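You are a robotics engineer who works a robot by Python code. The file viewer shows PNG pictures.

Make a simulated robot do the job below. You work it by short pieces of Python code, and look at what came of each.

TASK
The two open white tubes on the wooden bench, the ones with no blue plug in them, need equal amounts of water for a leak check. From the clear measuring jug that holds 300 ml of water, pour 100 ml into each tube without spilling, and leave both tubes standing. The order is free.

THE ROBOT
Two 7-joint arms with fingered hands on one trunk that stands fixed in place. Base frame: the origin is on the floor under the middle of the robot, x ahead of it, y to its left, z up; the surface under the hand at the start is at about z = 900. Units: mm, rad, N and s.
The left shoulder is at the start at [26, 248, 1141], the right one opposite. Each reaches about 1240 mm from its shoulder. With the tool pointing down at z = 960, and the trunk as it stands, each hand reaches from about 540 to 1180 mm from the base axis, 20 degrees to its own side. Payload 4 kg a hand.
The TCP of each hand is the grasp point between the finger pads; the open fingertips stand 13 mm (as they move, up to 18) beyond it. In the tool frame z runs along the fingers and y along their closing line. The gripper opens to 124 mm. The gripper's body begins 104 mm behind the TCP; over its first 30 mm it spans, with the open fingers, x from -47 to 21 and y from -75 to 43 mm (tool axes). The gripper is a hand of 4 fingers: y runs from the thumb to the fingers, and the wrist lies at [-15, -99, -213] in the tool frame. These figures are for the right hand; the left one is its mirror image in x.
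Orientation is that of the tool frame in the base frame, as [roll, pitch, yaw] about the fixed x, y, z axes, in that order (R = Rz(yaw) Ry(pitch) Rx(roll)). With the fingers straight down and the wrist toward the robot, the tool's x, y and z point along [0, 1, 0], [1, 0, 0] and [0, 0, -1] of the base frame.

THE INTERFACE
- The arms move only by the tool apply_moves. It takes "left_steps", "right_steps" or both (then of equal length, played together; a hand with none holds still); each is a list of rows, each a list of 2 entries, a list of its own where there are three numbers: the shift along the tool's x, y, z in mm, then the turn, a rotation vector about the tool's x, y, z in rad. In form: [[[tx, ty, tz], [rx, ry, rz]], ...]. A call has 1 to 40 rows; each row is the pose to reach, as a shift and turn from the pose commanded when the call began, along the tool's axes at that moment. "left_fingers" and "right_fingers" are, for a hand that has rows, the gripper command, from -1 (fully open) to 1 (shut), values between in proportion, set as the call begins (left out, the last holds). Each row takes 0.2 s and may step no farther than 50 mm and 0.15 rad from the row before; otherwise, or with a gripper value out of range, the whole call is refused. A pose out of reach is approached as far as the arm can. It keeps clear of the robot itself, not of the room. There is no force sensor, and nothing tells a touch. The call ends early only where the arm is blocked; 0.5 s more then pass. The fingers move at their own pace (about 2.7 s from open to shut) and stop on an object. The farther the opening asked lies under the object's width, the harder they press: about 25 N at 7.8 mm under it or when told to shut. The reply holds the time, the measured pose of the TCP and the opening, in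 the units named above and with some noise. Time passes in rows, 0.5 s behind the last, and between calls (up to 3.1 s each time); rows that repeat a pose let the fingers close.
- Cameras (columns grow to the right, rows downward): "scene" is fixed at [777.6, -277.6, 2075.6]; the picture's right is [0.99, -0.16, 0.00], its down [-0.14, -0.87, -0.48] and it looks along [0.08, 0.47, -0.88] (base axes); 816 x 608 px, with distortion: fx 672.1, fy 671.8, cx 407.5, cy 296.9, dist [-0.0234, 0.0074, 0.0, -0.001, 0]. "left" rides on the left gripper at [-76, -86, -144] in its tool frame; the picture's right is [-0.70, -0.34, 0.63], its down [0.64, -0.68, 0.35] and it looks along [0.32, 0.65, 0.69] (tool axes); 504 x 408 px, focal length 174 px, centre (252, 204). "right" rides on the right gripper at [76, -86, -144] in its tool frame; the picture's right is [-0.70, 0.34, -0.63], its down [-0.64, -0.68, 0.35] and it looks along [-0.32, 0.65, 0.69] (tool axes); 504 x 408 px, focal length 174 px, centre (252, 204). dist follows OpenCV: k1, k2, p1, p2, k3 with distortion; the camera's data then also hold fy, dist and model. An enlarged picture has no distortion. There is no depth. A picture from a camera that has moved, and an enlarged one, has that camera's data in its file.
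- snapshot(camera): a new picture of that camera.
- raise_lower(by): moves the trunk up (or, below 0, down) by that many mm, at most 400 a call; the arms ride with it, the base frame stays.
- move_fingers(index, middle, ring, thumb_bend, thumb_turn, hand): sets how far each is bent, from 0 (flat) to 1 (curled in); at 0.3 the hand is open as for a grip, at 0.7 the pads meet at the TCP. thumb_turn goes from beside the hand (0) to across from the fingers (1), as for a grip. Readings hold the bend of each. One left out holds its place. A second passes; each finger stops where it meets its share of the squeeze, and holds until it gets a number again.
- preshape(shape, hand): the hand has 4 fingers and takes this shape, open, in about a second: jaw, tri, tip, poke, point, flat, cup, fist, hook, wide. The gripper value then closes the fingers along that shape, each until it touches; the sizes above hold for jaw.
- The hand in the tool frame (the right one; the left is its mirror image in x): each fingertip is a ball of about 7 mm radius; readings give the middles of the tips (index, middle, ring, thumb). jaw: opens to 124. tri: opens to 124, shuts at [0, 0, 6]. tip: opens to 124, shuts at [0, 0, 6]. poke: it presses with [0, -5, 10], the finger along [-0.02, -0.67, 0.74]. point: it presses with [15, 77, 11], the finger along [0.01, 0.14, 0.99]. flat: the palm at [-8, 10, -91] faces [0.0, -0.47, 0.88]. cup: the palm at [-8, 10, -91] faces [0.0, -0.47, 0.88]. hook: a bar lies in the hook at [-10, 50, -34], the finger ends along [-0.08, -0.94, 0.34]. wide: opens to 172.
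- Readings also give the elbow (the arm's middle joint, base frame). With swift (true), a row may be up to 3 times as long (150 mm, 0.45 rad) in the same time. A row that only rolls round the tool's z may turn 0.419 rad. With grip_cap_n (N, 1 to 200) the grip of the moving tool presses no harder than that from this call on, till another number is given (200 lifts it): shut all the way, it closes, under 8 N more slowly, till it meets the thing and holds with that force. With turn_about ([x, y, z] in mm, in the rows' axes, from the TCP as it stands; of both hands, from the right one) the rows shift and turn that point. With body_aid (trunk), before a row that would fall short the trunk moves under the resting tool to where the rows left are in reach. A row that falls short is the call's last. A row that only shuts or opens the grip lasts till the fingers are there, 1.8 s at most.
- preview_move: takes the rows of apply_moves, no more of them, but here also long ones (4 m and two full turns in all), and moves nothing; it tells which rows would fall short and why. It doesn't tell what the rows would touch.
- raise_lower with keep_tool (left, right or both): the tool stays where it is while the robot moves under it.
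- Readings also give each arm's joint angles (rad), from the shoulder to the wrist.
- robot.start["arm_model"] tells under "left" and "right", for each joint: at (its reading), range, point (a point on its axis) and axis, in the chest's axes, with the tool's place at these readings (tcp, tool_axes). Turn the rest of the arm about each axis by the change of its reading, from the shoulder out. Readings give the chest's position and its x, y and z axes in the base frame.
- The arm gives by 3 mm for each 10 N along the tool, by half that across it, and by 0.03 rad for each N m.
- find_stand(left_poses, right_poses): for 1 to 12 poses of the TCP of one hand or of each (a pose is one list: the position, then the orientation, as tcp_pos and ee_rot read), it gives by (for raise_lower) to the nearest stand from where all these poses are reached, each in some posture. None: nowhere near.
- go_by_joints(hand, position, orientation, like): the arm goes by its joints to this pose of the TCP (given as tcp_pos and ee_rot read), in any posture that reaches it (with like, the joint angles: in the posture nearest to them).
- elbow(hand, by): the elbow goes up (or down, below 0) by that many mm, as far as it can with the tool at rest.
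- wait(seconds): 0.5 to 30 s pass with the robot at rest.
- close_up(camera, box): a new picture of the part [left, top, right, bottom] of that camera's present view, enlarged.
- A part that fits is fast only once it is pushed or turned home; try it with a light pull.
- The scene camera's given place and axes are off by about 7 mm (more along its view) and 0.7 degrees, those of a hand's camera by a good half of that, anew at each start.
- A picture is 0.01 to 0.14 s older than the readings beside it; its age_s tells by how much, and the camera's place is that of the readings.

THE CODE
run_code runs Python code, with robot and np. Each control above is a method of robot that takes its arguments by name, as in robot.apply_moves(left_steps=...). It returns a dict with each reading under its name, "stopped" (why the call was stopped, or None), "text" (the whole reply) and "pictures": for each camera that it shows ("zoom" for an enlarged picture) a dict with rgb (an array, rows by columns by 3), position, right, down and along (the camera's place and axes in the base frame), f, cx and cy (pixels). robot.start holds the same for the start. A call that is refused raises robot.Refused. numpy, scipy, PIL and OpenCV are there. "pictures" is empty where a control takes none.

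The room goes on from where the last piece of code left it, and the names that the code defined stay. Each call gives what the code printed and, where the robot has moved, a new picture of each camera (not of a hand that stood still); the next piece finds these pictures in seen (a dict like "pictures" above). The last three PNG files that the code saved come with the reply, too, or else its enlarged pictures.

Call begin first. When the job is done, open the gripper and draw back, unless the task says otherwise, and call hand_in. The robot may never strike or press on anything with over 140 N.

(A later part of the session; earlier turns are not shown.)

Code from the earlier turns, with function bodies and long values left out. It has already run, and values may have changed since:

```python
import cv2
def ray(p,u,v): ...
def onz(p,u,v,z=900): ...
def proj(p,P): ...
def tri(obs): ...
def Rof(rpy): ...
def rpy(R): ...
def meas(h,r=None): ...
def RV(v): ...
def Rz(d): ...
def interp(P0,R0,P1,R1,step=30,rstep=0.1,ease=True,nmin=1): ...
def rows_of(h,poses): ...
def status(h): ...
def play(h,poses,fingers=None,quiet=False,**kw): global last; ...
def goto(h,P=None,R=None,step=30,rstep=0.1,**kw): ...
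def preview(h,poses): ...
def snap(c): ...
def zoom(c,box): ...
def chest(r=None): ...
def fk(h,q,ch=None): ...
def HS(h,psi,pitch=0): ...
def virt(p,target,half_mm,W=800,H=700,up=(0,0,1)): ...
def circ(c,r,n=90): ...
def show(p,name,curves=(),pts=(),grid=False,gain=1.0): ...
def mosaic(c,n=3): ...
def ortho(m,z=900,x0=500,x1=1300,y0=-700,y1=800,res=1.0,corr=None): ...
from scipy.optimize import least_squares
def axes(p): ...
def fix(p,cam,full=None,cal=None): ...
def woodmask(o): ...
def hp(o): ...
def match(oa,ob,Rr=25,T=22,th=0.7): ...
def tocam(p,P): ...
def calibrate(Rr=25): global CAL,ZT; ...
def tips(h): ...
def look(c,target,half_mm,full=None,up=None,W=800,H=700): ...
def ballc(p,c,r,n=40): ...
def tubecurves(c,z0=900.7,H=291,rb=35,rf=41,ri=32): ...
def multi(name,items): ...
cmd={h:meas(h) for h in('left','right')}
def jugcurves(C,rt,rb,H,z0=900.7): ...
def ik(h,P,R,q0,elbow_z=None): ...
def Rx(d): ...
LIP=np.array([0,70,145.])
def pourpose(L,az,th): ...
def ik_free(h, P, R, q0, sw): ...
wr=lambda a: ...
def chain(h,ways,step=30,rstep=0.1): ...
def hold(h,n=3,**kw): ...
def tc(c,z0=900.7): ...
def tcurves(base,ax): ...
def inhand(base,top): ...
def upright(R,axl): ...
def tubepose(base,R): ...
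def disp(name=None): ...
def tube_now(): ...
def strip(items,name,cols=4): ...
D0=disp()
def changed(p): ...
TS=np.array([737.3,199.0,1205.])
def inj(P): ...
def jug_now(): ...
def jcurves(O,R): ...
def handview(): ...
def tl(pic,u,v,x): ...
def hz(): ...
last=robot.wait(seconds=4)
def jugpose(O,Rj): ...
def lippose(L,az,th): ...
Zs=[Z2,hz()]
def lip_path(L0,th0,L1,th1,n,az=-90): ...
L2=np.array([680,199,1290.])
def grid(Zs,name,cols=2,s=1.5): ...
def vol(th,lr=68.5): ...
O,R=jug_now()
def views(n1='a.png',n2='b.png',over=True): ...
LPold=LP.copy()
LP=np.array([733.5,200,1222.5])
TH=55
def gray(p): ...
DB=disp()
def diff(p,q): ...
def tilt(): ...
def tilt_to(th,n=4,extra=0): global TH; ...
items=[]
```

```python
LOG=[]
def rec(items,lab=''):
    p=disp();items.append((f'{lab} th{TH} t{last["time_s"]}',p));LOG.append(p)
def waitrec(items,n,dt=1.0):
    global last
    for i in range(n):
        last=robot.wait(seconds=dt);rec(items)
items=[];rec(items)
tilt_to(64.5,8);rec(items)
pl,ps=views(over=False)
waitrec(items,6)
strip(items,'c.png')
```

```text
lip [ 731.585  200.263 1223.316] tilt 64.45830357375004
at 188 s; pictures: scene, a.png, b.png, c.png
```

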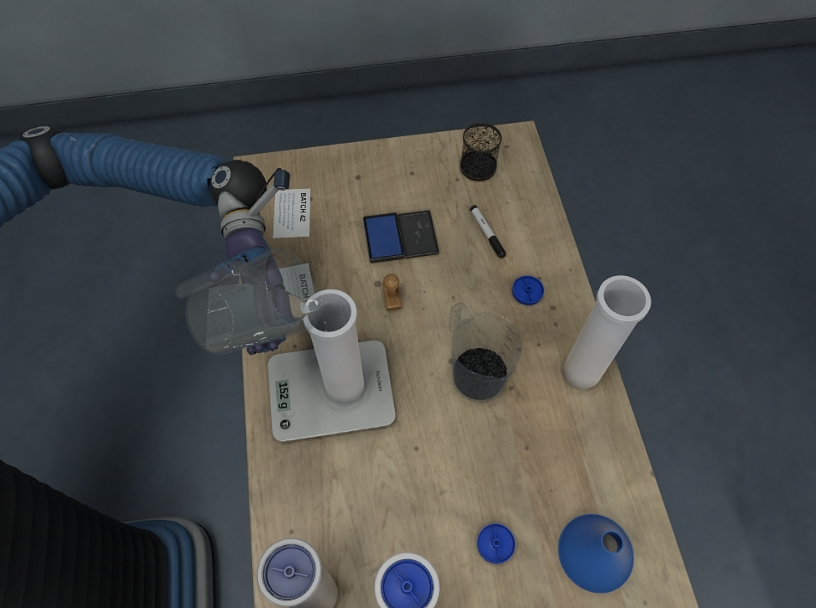

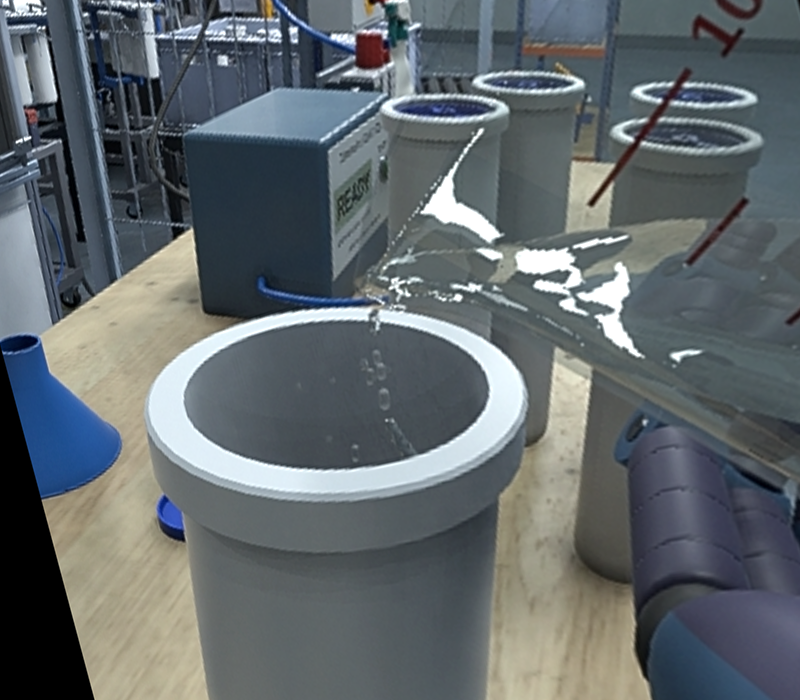

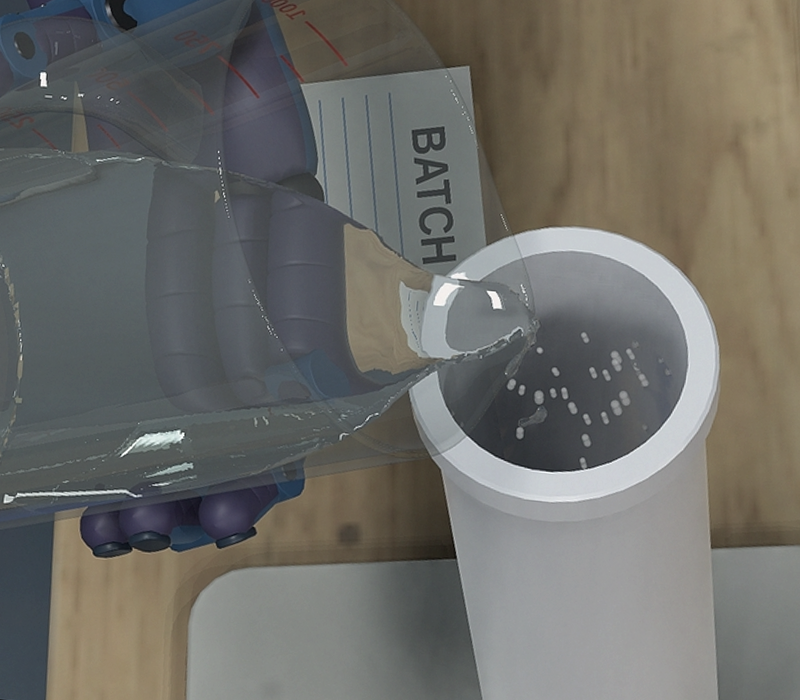

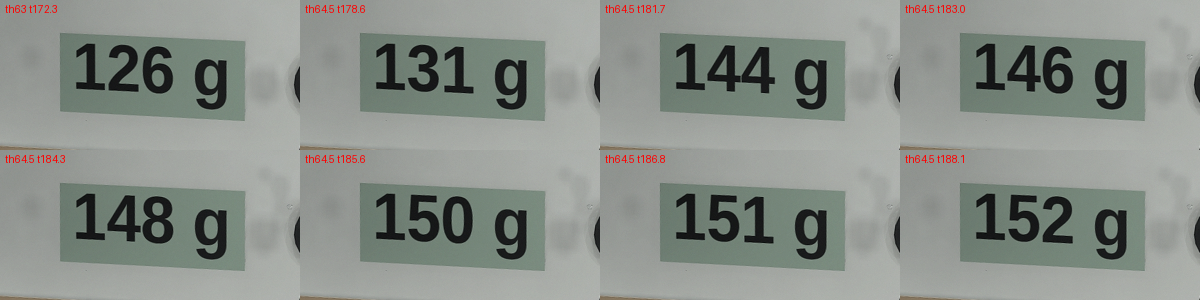

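```python
pj=look('scene',TS+[-70,0,10],90)
tilt_to(57,6)
items=[];rec(items)
ps=look('scene',[690,190,918.6],120);show(ps,'a.png',gain=1.4)
ps2=look('scene',[645,160,918.6],40);show(ps2,'b.png',gain=1.4)
show(pj,'c.png',gain=1.4)
```

```text
at 194 s; pictures: scene, left, a.png, b.png, c.png
```

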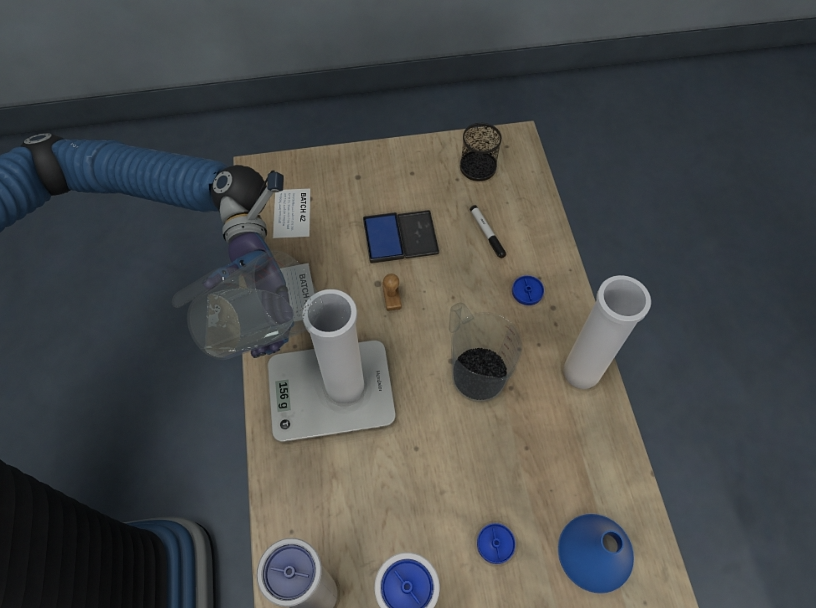

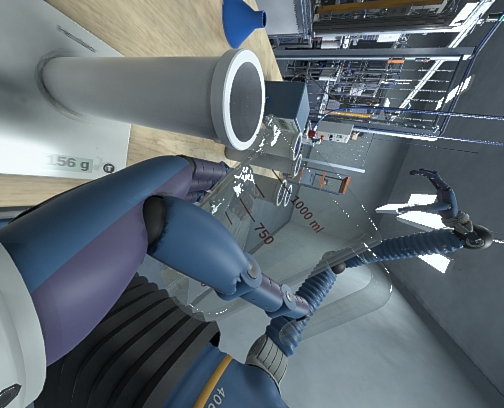

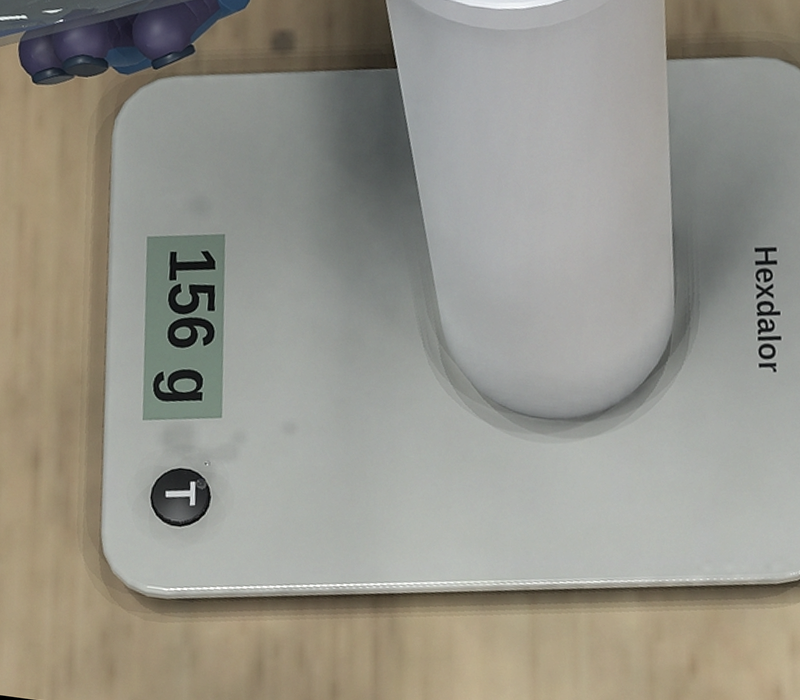

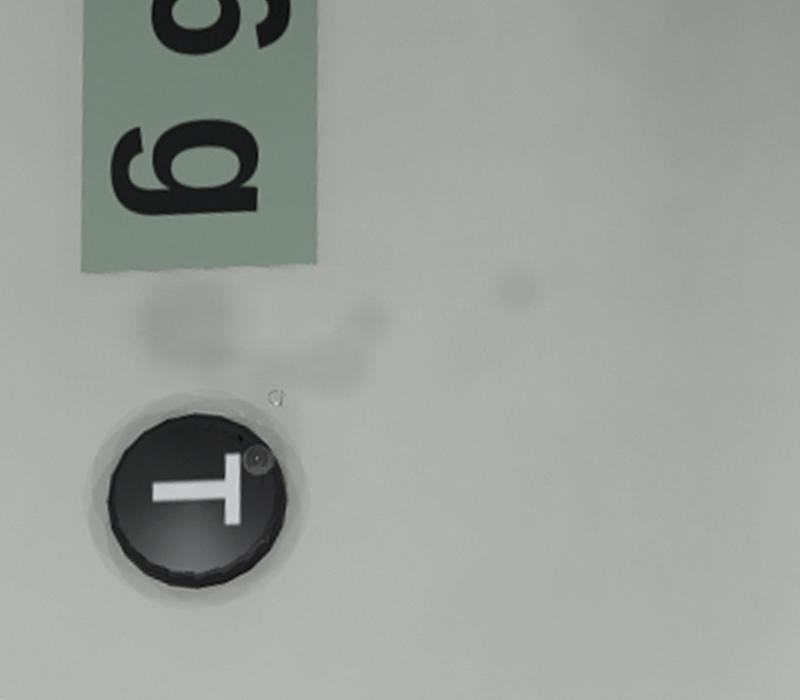

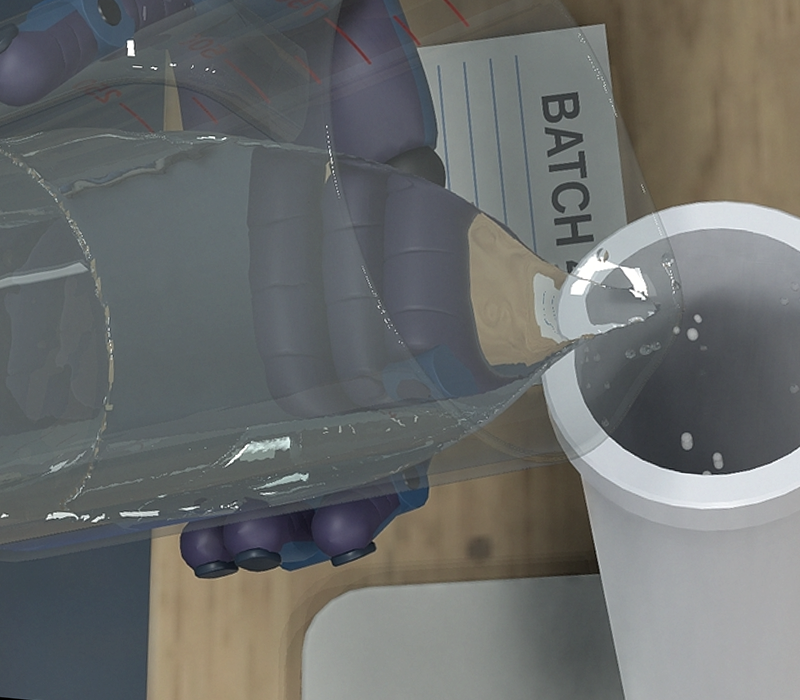

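```python
pl=look('left',TS+[-40,0,0],60);show(pl,'a.png',gain=1.2)
ps=look('scene',[640,260,900],140);show(ps,'b.png',gain=1.4)
pl=look('left',[670,190,918],140,up=(0,-1,0));show(pl,'c.png')
```

```text
at 194 s; pictures: a.png, b.png, c.png
```

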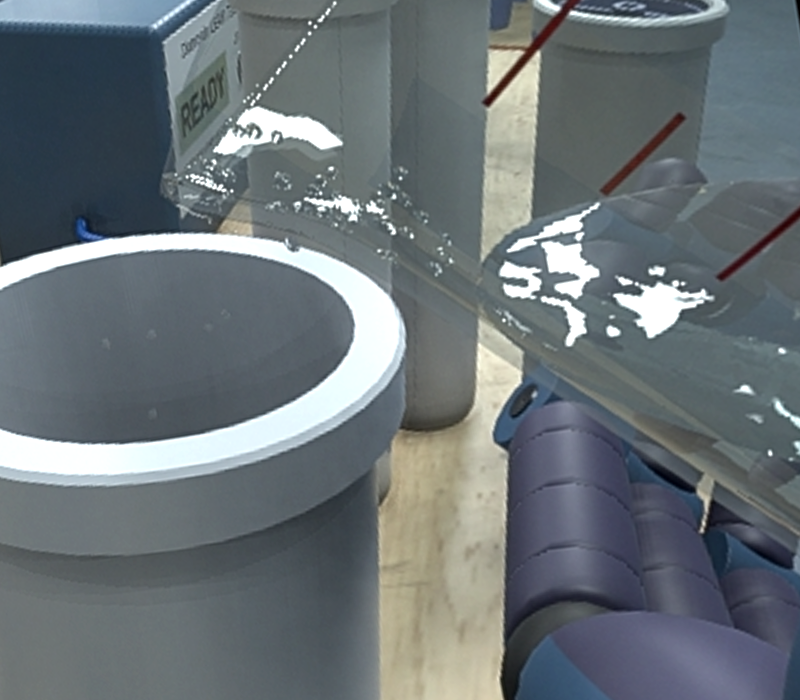

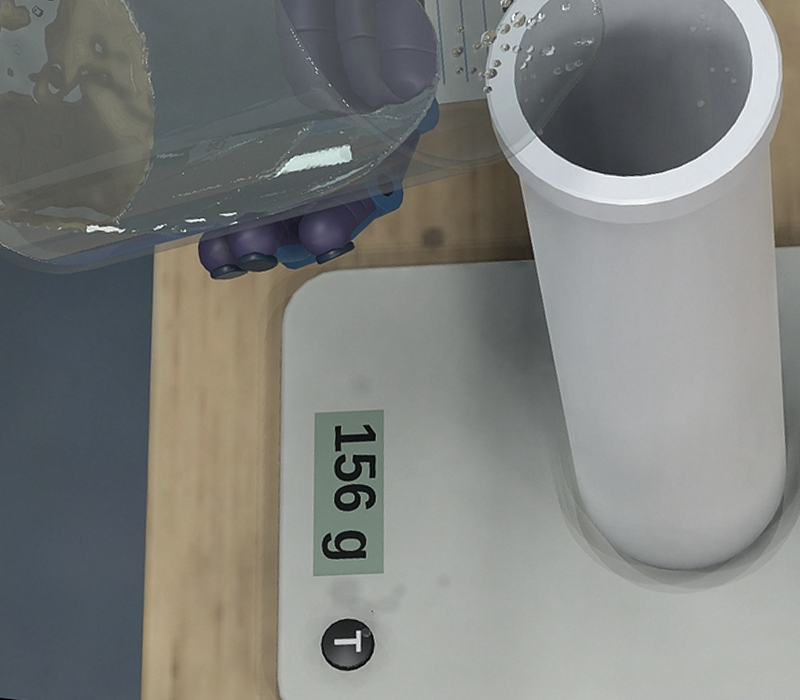

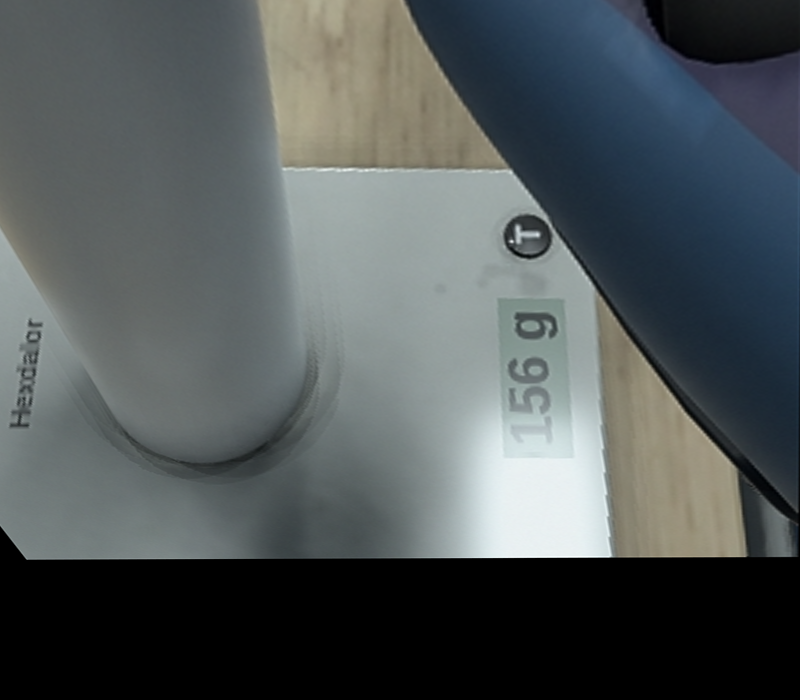

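```python
def glyphs(p):
    gr=cv2.cvtColor(p['rgb'],cv2.COLOR_RGB2GRAY)[30:125,62:243].astype(float)
    m=(gr<np.median(gr)*0.55).astype(np.uint8)
    n,lab,st,_=cv2.connectedComponentsWithStats(m,connectivity=4)
    cs=sorted([(st[i,0],i) for i in range(1,n) if st[i,4]>150])
    out=[]
    for x,i in cs[:-1]:
        x,y,w,h,_=st[i];out.append(cv2.GaussianBlur(cv2.resize((lab[y:y+h,x:x+w]==i).astype(np.float32),(20,30),interpolation=cv2.INTER_AREA),(0,0),0.8))
    return out
TPL=[]
def learn(p,s):
    gs=glyphs(p)
    if len(gs)==len(s): TPL.extend(zip(s,gs))
    else: print('cannot split',s,len(gs))
for p,s in zip(LOG,['126','131','144','146','148','150','151','152','156']): learn(p,s)
learn(DB,'120')
TPL+= [('9',t[::-1,::-1]) for s,t in TPL if s=='6']
im=np.zeros((30,20),np.float32);im[:5]=1;cv2.fillPoly(im,[np.array([[14,4],[19,4],[13,16],[10,29],[4,29],[7,16]])],1);TPL.append(('7',cv2.GaussianBlur(im,(0,0),0.8)))
def ocr(p):
    s='';w=0
    for gl in glyphs(p):
        e=[(np.mean((gl-t)**2),c) for c,t in TPL];b=min(e);s+=b[1];w=max(w,b[0])
    return (int(s) if s else None),round(float(w),3)
print([ocr(p) for p in LOG],ocr(D0))
DBOX=None
def fastdisp():
    global DBOX,SF
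    if DBOX is None:
        SF=fix(snap('scene'),'scene');uv=proj(SF,[625,200,918.6])[0];DBOX=[int(uv[0]-22),int(uv[1]-30),int(uv[0]+22),int(uv[1]+30)]
    r=robot.close_up(camera='scene',box=DBOX)
    return virt(fix(r['pictures']['zoom'],'scene'),[625,200,918.6],45,300,150,(1,0,0))
p=fastdisp();print(ocr(p));show(p,'a.png')
```

```text
[(126, 0.0), (131, 0.0), (144, 0.0), (146, 0.0), (148, 0.0), (150, 0.0), (151, 0.0), (152, 0.0), (156, 0.0)] (0, 0.009)
(156, 0.006)
at 194 s; pictures: a.png
```

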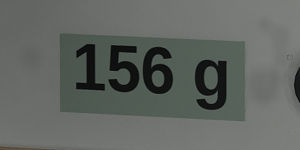

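```python
LPold=LP.copy();LP=np.array([739,199.5,1221.])
play('left',lip_path(LPold,57,LP,63,10),quiet=True);TH=63
HIST=[]
def read():
    p=fastdisp();v,e=ocr(p);HIST.append((last['time_s'],TH,v,e,p));return v
def back(d=4.5):
    tilt_to(TH-d,3)
def monitor(n,stop,dt=0.5):
    global last
    for i in range(n):
        v=read()
        if v is None or v>=stop: return True
        last=robot.wait(seconds=dt)
    return False
hit=False
for th in(65.2,65.9,66.6):
    tilt_to(th,5)
    hit=monitor(2,212)
    if hit: break
if not hit:
    pl,ps=views(over=False)
    hit=monitor(5,212)
if hit: back()
for h in HIST: print(h[:4])
strip([(f'{h[0]} {h[1]} {h[2]}',h[4]) for h in HIST],'c.png')
```

```text
lip [ 738.977  198.601 1222.3  ] tilt 66.6934071229512
(197.5, 65.2, 156, 0.006)
(198.2, 65.2, 157, 0.011)
(200.1, 65.9, 163, 0.003)
(200.7, 65.9, 166, 0.005)
(202.7, 66.6, 175, 0.014)
(203.4, 66.6, 179, 0.014)
(204.1, 66.6, 187, 0.012)
(206.5, 66.6, 189, 0.007)
(207.2, 66.6, 190, 0.017)
(207.9, 66.6, 191, 0.017)
(208.6, 66.6, 192, 0.017)
at 209 s; pictures: scene, left, a.png, b.png, c.png
```

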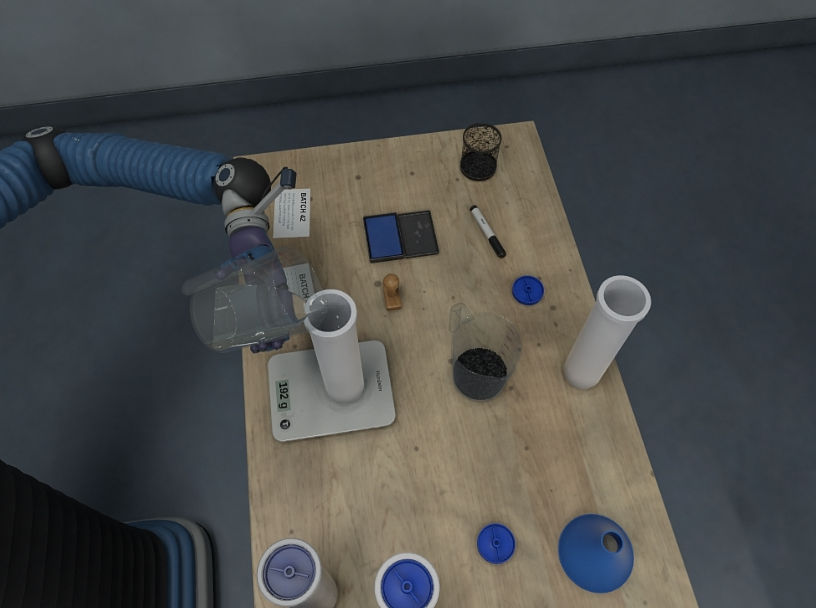

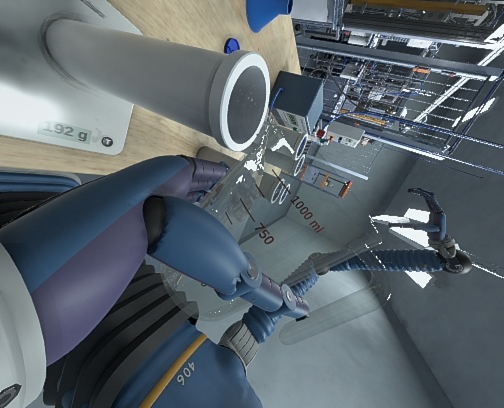

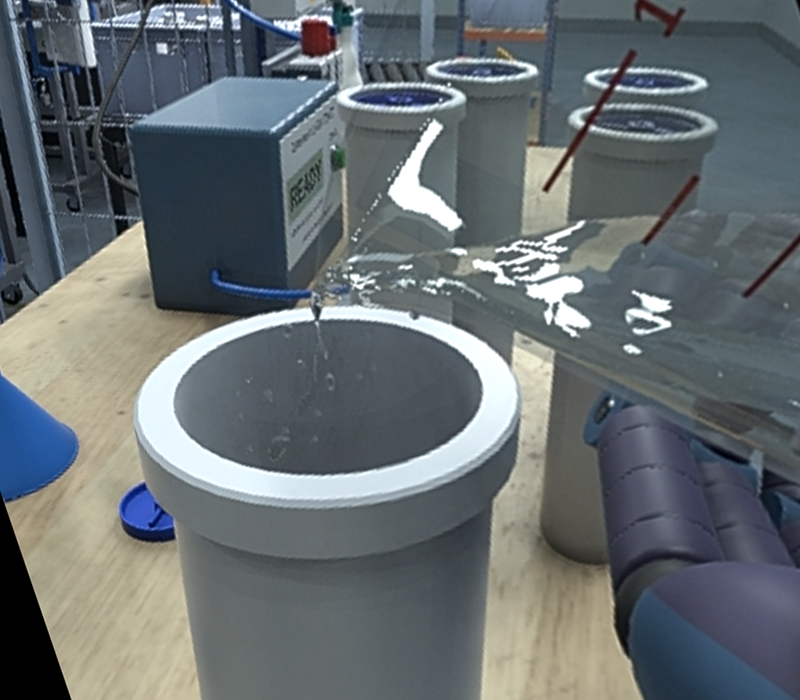

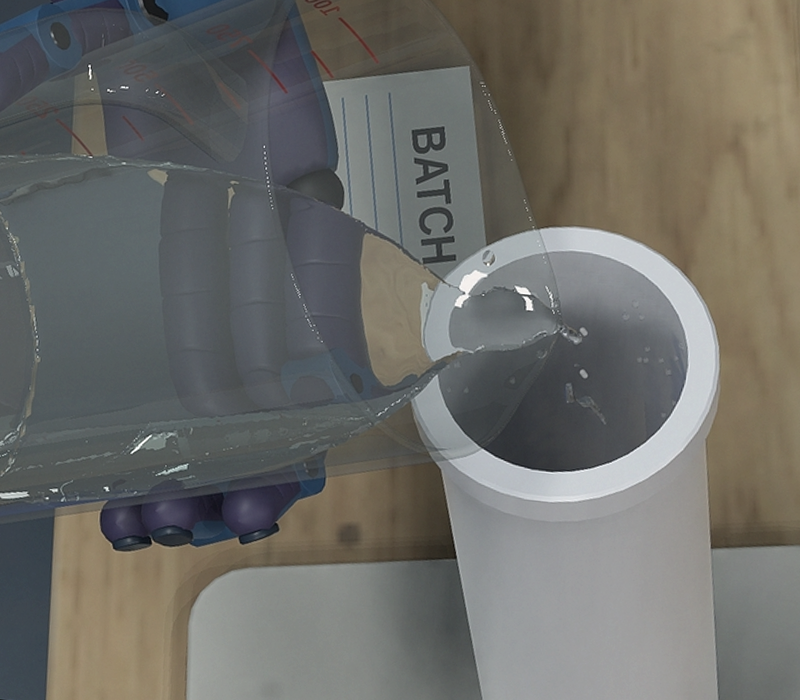

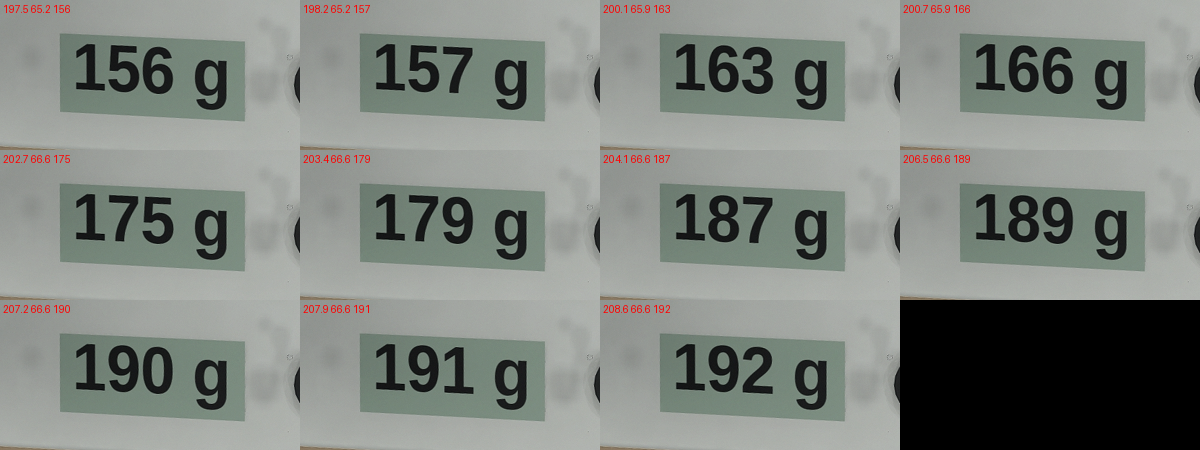

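```python
for h in HIST: learn(h[4],str(h[2]))
HIST=[]
def finish(target,thmax):
    global last
    vs=[]
    for i in range(90):
        v=read();vs.append((last['time_s'],v))
        if v is None: break
        old=[x for x in vs if x[0]<=vs[-1][0]-1.9]
        rate=(v-old[-1][1])/(vs[-1][0]-old[-1][0]) if old else 0
        if v+0.8*rate>=target-0.3: break
        rem=target-v
        want=3.0 if rem>18 else (1.5 if rem>7 else 0.6)
        since=last['time_s']-finish.t
        if rate<want and since>1.9 and TH<thmax:
            tilt_to(round(TH+(0.5 if rem>18 else 0.25 if rem>7 else 0.12),2),2);finish.t=last['time_s']
        else: last=robot.wait(seconds=0.5)
    back(5)
    last=robot.wait(seconds=2);read()
finish.t=0
finish(220,68.6)
print([h[:3] for h in HIST])
strip([(f'{h[0]} {h[1]} {h[2]}',h[4]) for h in HIST[-8:]],'c.png')
```

```text
[(209.2, 66.6, 196), (213.4, 67.1, 196), (214.1, 67.1, 197), (214.7, 67.1, 199), (215.4, 67.1, 201), (216.2, 67.6, 202), (216.9, 67.6, 203), (217.6, 67.6, 205), (218.2, 67.6, 207), (218.9, 67.6, 208), (219.6, 67.6, 209), (220.3, 67.6, 210), (220.9, 67.85, 211), (221.6, 67.85, 212), (222.3, 67.85, 213), (223.0, 67.85, 215), (223.7, 67.85, 215), (224.3, 67.85, 215), (224.8, 67.85, 215), (225.3, 67.85, 215), (225.8, 67.97, 215), (226.3, 67.97, 215), (226.8, 67.97, 215), (227.3, 67.97, 215), (227.8, 67.97, 215), (228.3, 68.09, 215), (229.0, 68.09, 216), (229.7, 68.09, 216), (230.3, 68.09, 217), (231.0, 68.09, 218), (231.7, 68.09, 220), (234.9, 63.09, 221)]
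at 235 s; pictures: scene, left, c.png
```

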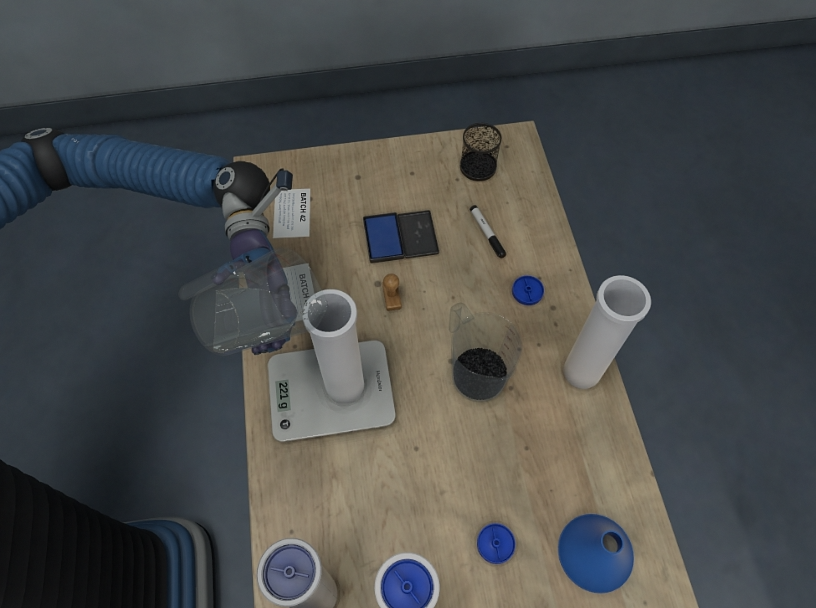

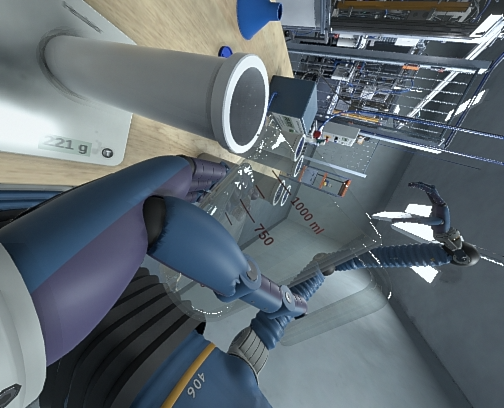

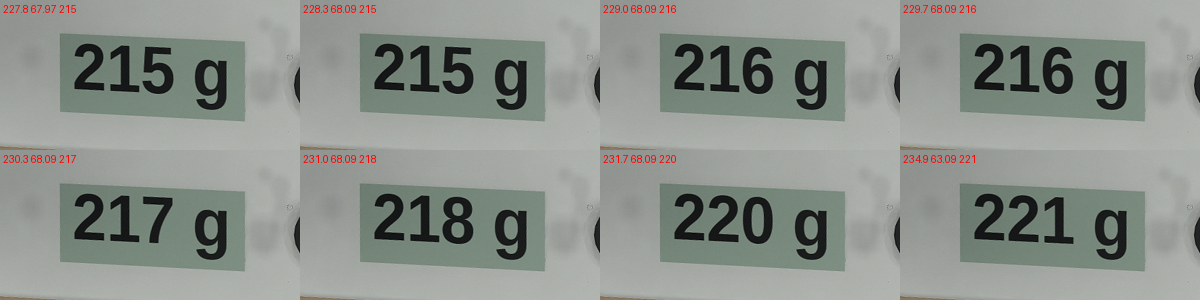

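```python
def untilt():
    a=[(LP,TH),(LP+[-8,0,12],58),(LP+[-20,0,36],50),(np.array([680,199,1295.]),42),(np.array([660,199,1330.]),25),(np.array([650,199,1385.]),0)]
    path=[]
    for (La,ta),(Lb,tb),n in zip(a[:-1],a[1:],(8,8,9,10,14)): path+=lip_path(La,ta,Lb,tb,n)
    play('left',path)
untilt();print(read())
Zs=[Zs[-1],hz()];grid(Zs,'a.png')
ps=look('scene',[700,230,918.6],170);show(ps,'b.png',gain=1.4)
```

```text
left t 245.3 pos [ 562.8  188.3 1308.4] err [-0.858  0.745  1.2  ] roterr [0.002 0.005 0.003] w 107.3 
   q [0.653, 0.885, -0.312, 2.016, 2.281, -0.956, 0.761] elbow [244.4, 644.6, 1039.7] stop None
221
at 245 s; pictures: scene, left, a.png, b.png
```

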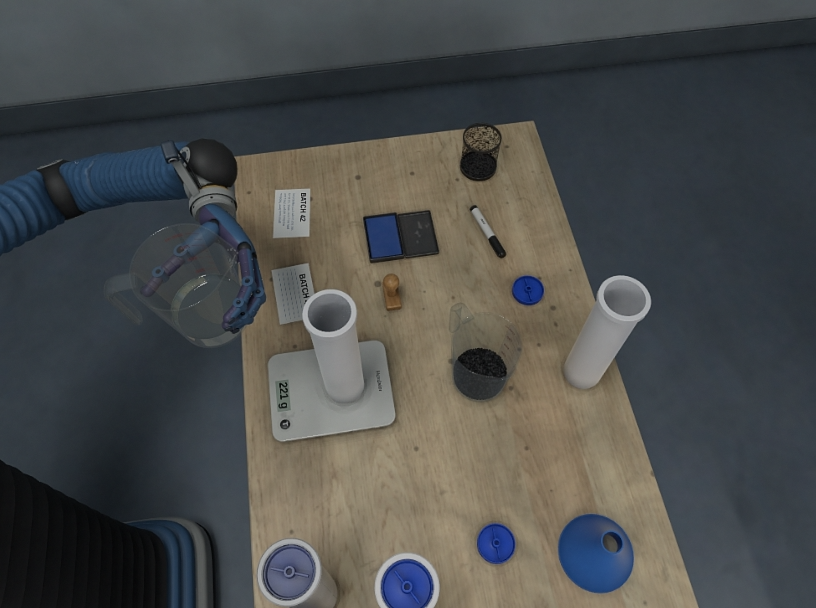

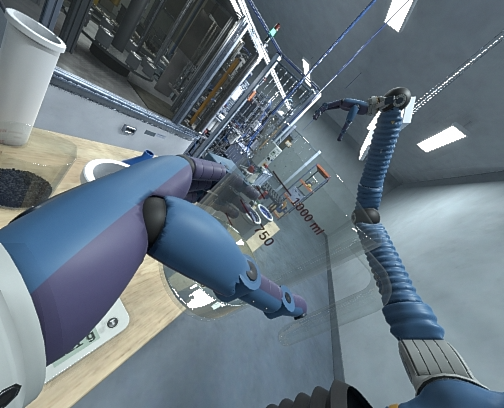

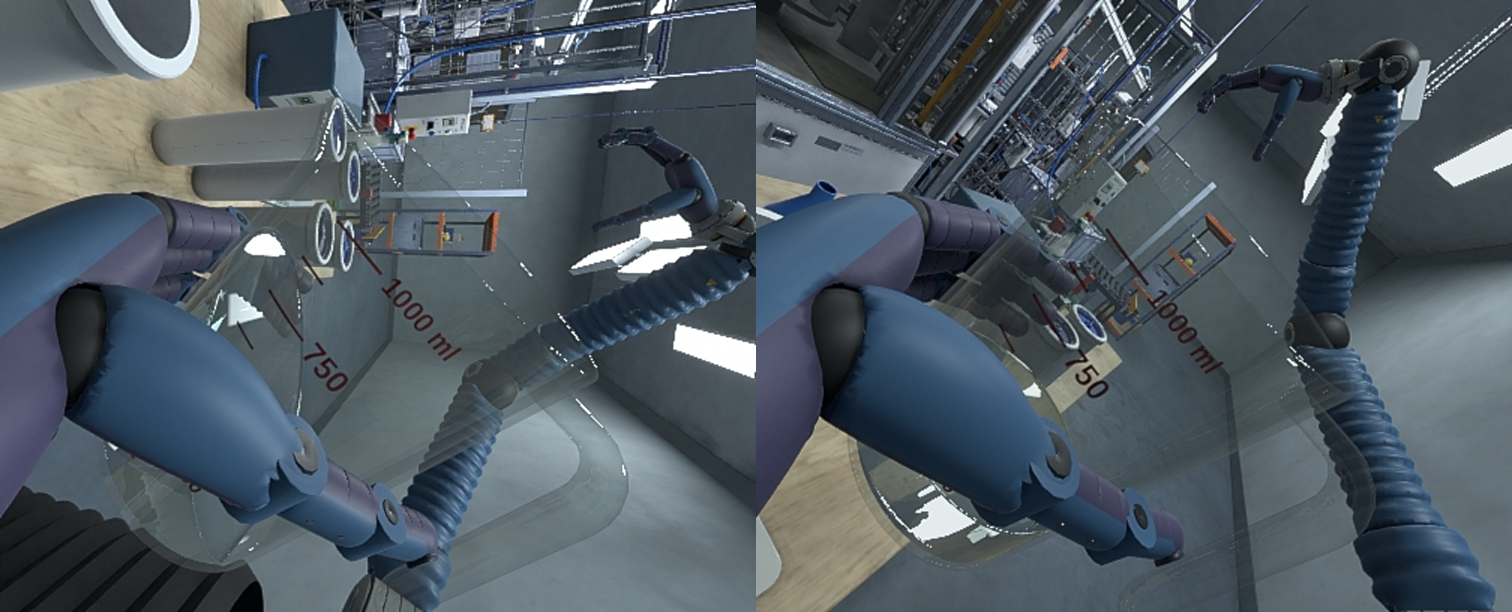

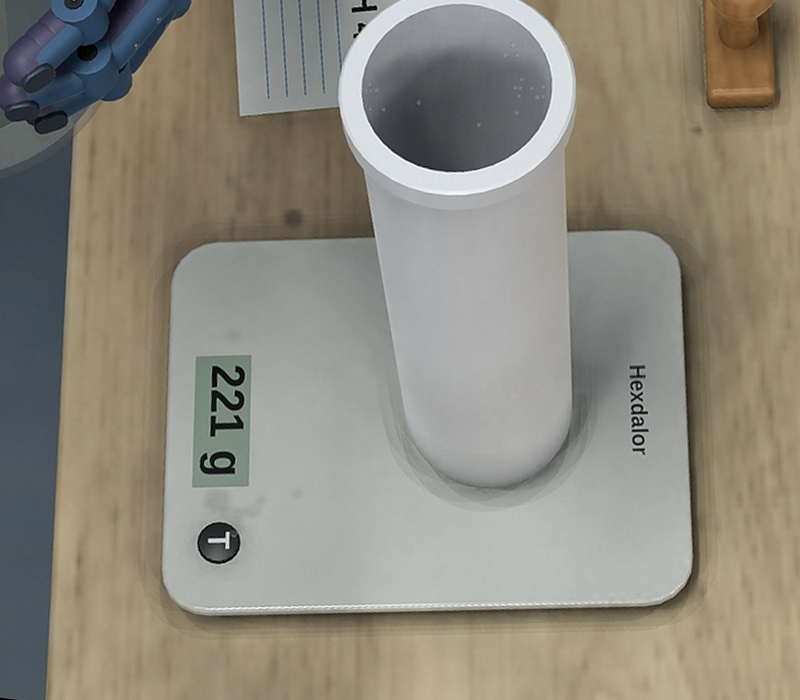

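```python
JP=np.array([672,12.])
back_ways=[jugpose([650,70,1245],Rz(-90)),jugpose([665,55,1245],Rz(-45)),jugpose([665,30,1240],Rz(-2)),jugpose([668,22,1000],Rz(-2)),jugpose([*JP,925],Rz(-2))]
for i,w in enumerate(back_ways):
    r=robot.preview_move(left_steps=rows_of('left',back_ways[i:]))
    if 'every row' not in r['text']: print(r['text']);break
    play('left',chain('left',[w],step=20,rstep=0.06))
O,R=jug_now();print(O,rpy(R))
pS=look('scene',O+[0,-10,75],110,H=800);show(pS,'b.png',jcurves(O,R),[O+R@LIP],gain=1.3)
H1=handview();show(H1,'a.png',jcurves(O,R),[O+R@LIP],gain=1.3)
```

```text
left t 248.8 pos [ 631.2   57.6 1315.7] err [-2.458 -0.955  3.5  ] roterr [-0.003 -0.001  0.001] w 109.1 
   q [0.873, 0.679, -0.552, 1.902, 2.082, -0.864, 0.848] elbow [346.9, 561.7, 1037.3] stop None
left t 253.2 pos [ 660.8   35.3 1313.3] err [-0.737 -0.052  1.1  ] roterr [ 0.001  0.003 -0.002] w 101.0 
   q [0.796, 0.684, -0.581, 2.253, 0.585, -0.805, 2.121] elbow [329.9, 559.0, 1015.4] stop None
left t 257.1 pos [ 673.6   14.3 1309.9] err [-2.268  1.031  2.7  ] roterr [ 0.002  0.002 -0.004] w 107.6 
   q [0.789, 0.298, -0.726, 2.318, -0.374, -1.58, 2.3] elbow [387.7, 375.8, 946.9] stop None
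left t 261.1 pos [ 677.2    6.4 1069.3] err [-1.668  1.131  2.1  ] roterr [ 0.002  0.004 -0.005] w 108.0 
   q [0.457, 0.419, -0.885, 2.182, -0.71, -1.269, 2.63] elbow [242.6, 433.6, 860.7] stop None
left t 262.7 pos [681.2  -5.2 992.4] err [-1.668 -0.469  0.2  ] roterr [ 0.003  0.004 -0.007] w 108.0 
   q [0.349, 0.386, -0.871, 2.077, -0.84, -1.147, 2.717] elbow [197.5, 420.9, 830.5] stop None
[670.202  11.775 925.282] [ 0.002  0.004 -0.042]
at 263 s; pictures: scene, left, b.png, a.png
```

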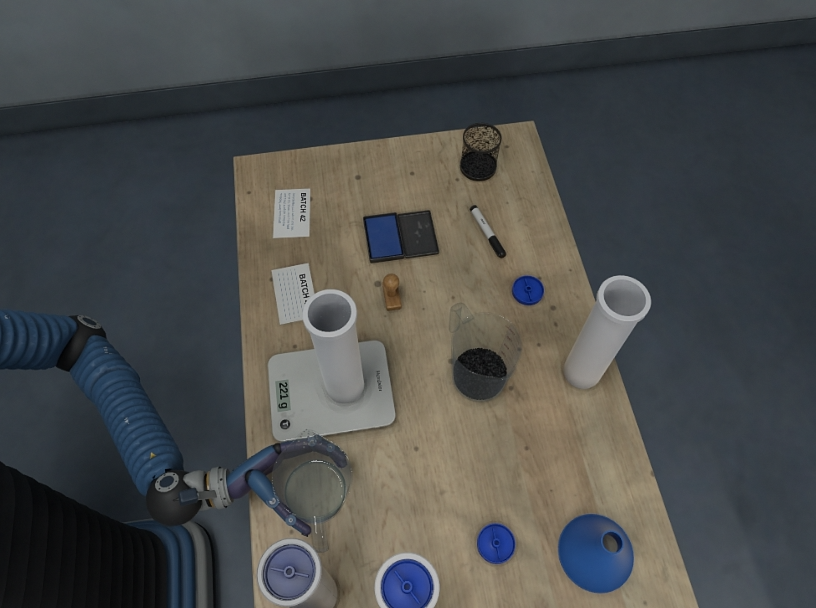

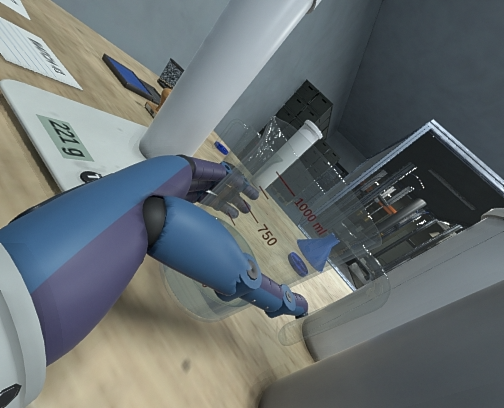

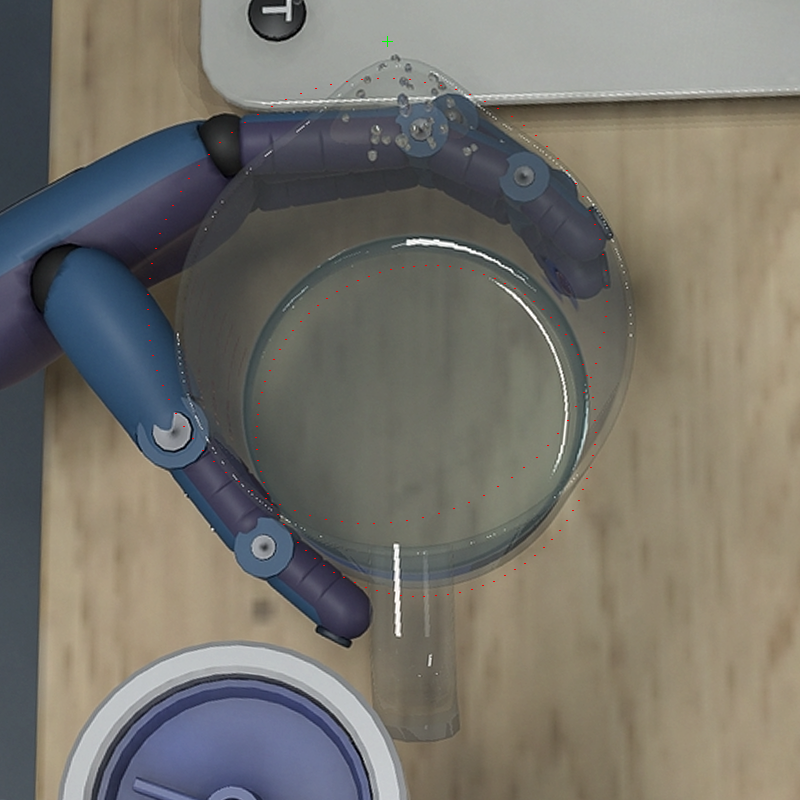

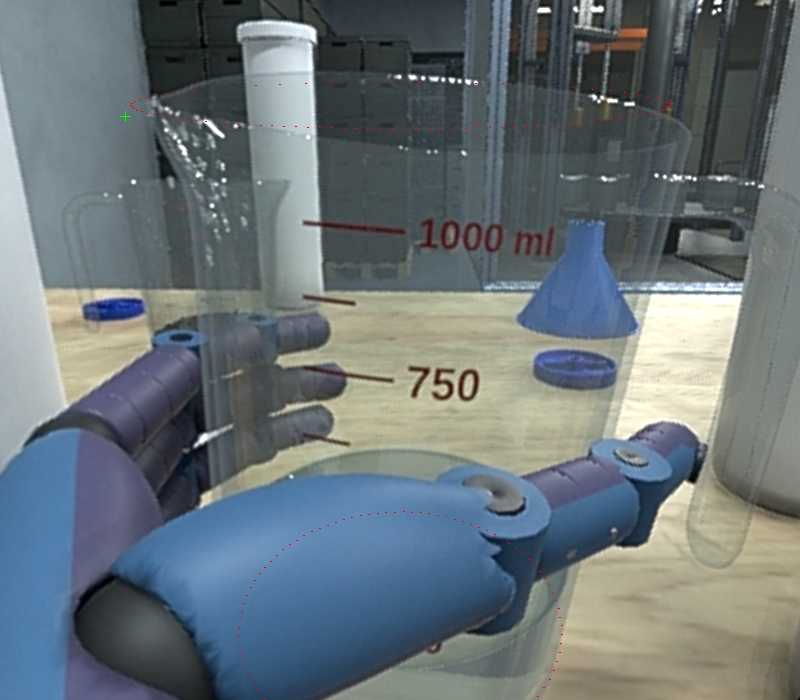

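```python
def fitjug(obs,O,R):
    # obs: (picture, kind, u, v); kind rim/base/lip
    def pose(x):
        Rn=RV(x[3:])@R;c=O+R@[0,0,66]+x[:3];return c-Rn@[0,0,66],Rn
    rim=circ([0,0,145],59.7,720);base=circ([0,0,2],49.8,720)
    def f(x):
        o,r=pose(x);e=[]
        for p,k,u,v in obs:
            s=np.linalg.norm(o+r@[0,0,100]-p['position'])/p['f']
            if k=='lip': e+=list((proj(p,o+r@LIP)[0]-[u,v])*s)
            else:
                c=proj(p,(rim if k=='rim' else base)@r.T+o);i=np.argmin(np.linalg.norm(c[:-1]-[u,v],axis=1))
                t=c[i+1]-c[i-1 if i else -2];t/=np.linalg.norm(t);e.append(((u-c[i,0])*t[1]-(v-c[i,1])*t[0])*s)
        return np.r_[e,x[:3]*0.05,x[3:]*2]
    s=least_squares(f,np.zeros(6),diff_step=None,x_scale=[1,1,1,.01,.01,.01]);print('res',s.fun[:-6].round(1),'x',s.x[:3],np.degrees(s.x[3:]))
    return pose(s.x)
obs=[(pS,'rim',178,330),(pS,'rim',634,325),(pS,'rim',410,548),(pS,'rim',255,495),(pS,'rim',560,490),(pS,'rim',600,215),(pS,'lip',395,55),(pS,'base',415,586),
     (H1,'lip',148,99),(H1,'rim',691,135),(H1,'rim',430,75),(H1,'rim',450,152),(H1,'rim',620,100)]
O2,R2=fitjug(obs,O,R);print(O2,np.degrees(rpy(R2)))
show(pS,'b.png',jcurves(O2,R2),[O2+R2@LIP],gain=1.3);show(H1,'a.png',jcurves(O2,R2),[O2+R2@LIP],gain=1.3)
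```

```text
res [ 1.5 -0.1  0.9  0.9  0.1  1.3 -0.6  1.4 -0.9  1.   1.1  2.3 -0.4  0.6  0.2] x [ 1.383 -0.355 -1.584] [4.481 3.777 4.248]
[667.044  16.388 924.072] [4.605 4.009 2.02 ]
at 263 s; pictures: b.png, a.png
```

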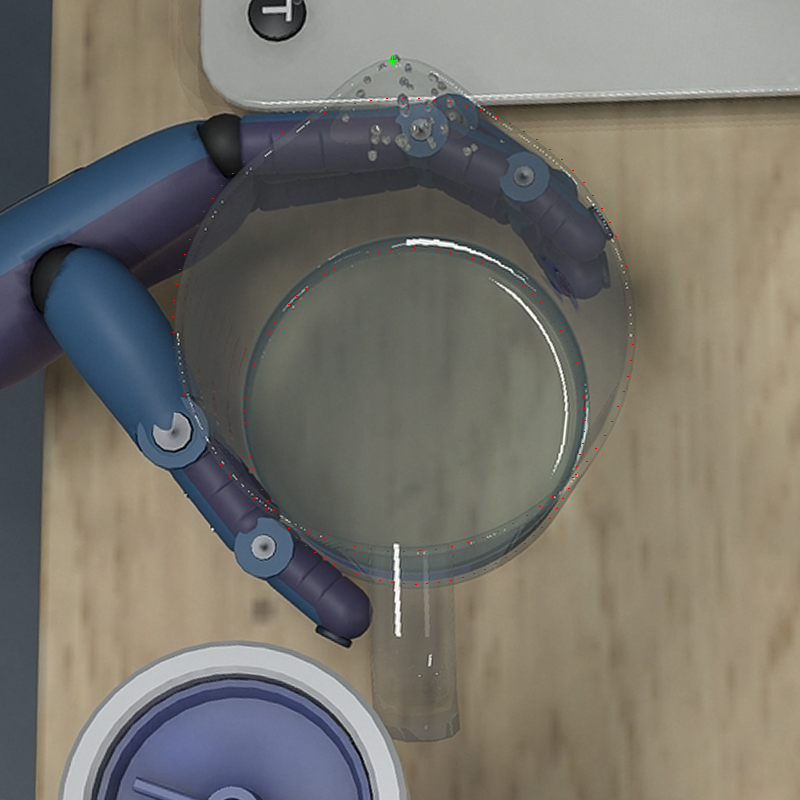

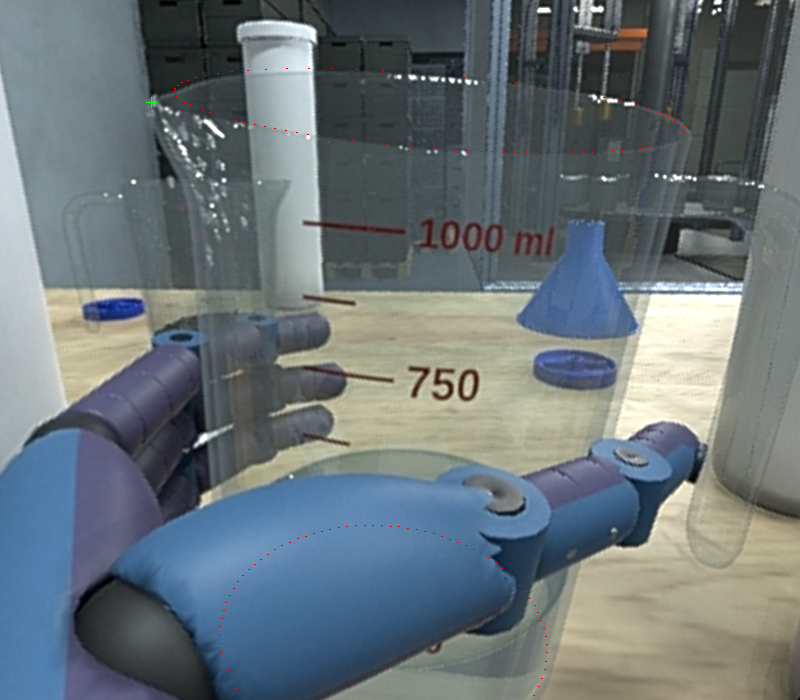

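```python
P,R=meas('left');JO=R.T@(O2-P);JR=R.T@R2
play('left',chain('left',[jugpose([JP[0]+1.5,JP[1],918],Rz(2))],step=6,rstep=0.025))
O,R=jug_now();print(O,np.degrees(rpy(R)))
play('left',chain('left',[jugpose([JP[0]+1.5,JP[1],902],Rz(2))],step=3))
O,R=jug_now();print(O,np.degrees(rpy(R)))
goto('left',cmd['left'][0]-[0,0,max(0,O[2]-900.4)],step=1.5)
O,R=jug_now();print(O,np.degrees(rpy(R)))
pS=look('scene',O+[0,-10,75],110,H=800);show(pS,'b.png',jcurves(O,R),[O+R@LIP],gain=1.3)
H1=handview();show(H1,'a.png',jcurves(O,R),[O+R@LIP],gain=1.3)
```

```text
left t 264.5 pos [681.1  -3.7 993. ] err [-1.546  0.446  4.354] roterr [ 0.001  0.001 -0.004] w 108.0 
   q [0.22, 0.283, -0.737, 2.046, -0.969, -0.969, 2.758] elbow [145.6, 368.7, 796.7] stop None
[671.966  12.563 922.379] [0.07  0.035 1.797]
left t 266.2 pos [681.   -3.6 975. ] err [-1.646  0.546  2.354] roterr [ 0.001  0.001 -0.004] w 109.2 
   q [0.168, 0.243, -0.688, 2.021, -1.009, -0.899, 2.756] elbow [119.5, 351.9, 785.9] stop None
[671.866  12.663 904.379] [0.07  0.035 1.797]
left t 267.5 pos [681.4  -3.4 970.8] err [-1.246  0.746  2.133] roterr [ 0.005  0.001 -0.003] w 108.8 
   q [0.164, 0.241, -0.688, 2.014, -1.018, -0.894, 2.761] elbow [119.3, 352.3, 785.7] stop None
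[672.221  13.117 900.244] [0.278 0.063 1.804]
at 268 s; pictures: scene, left, b.png, a.png
```

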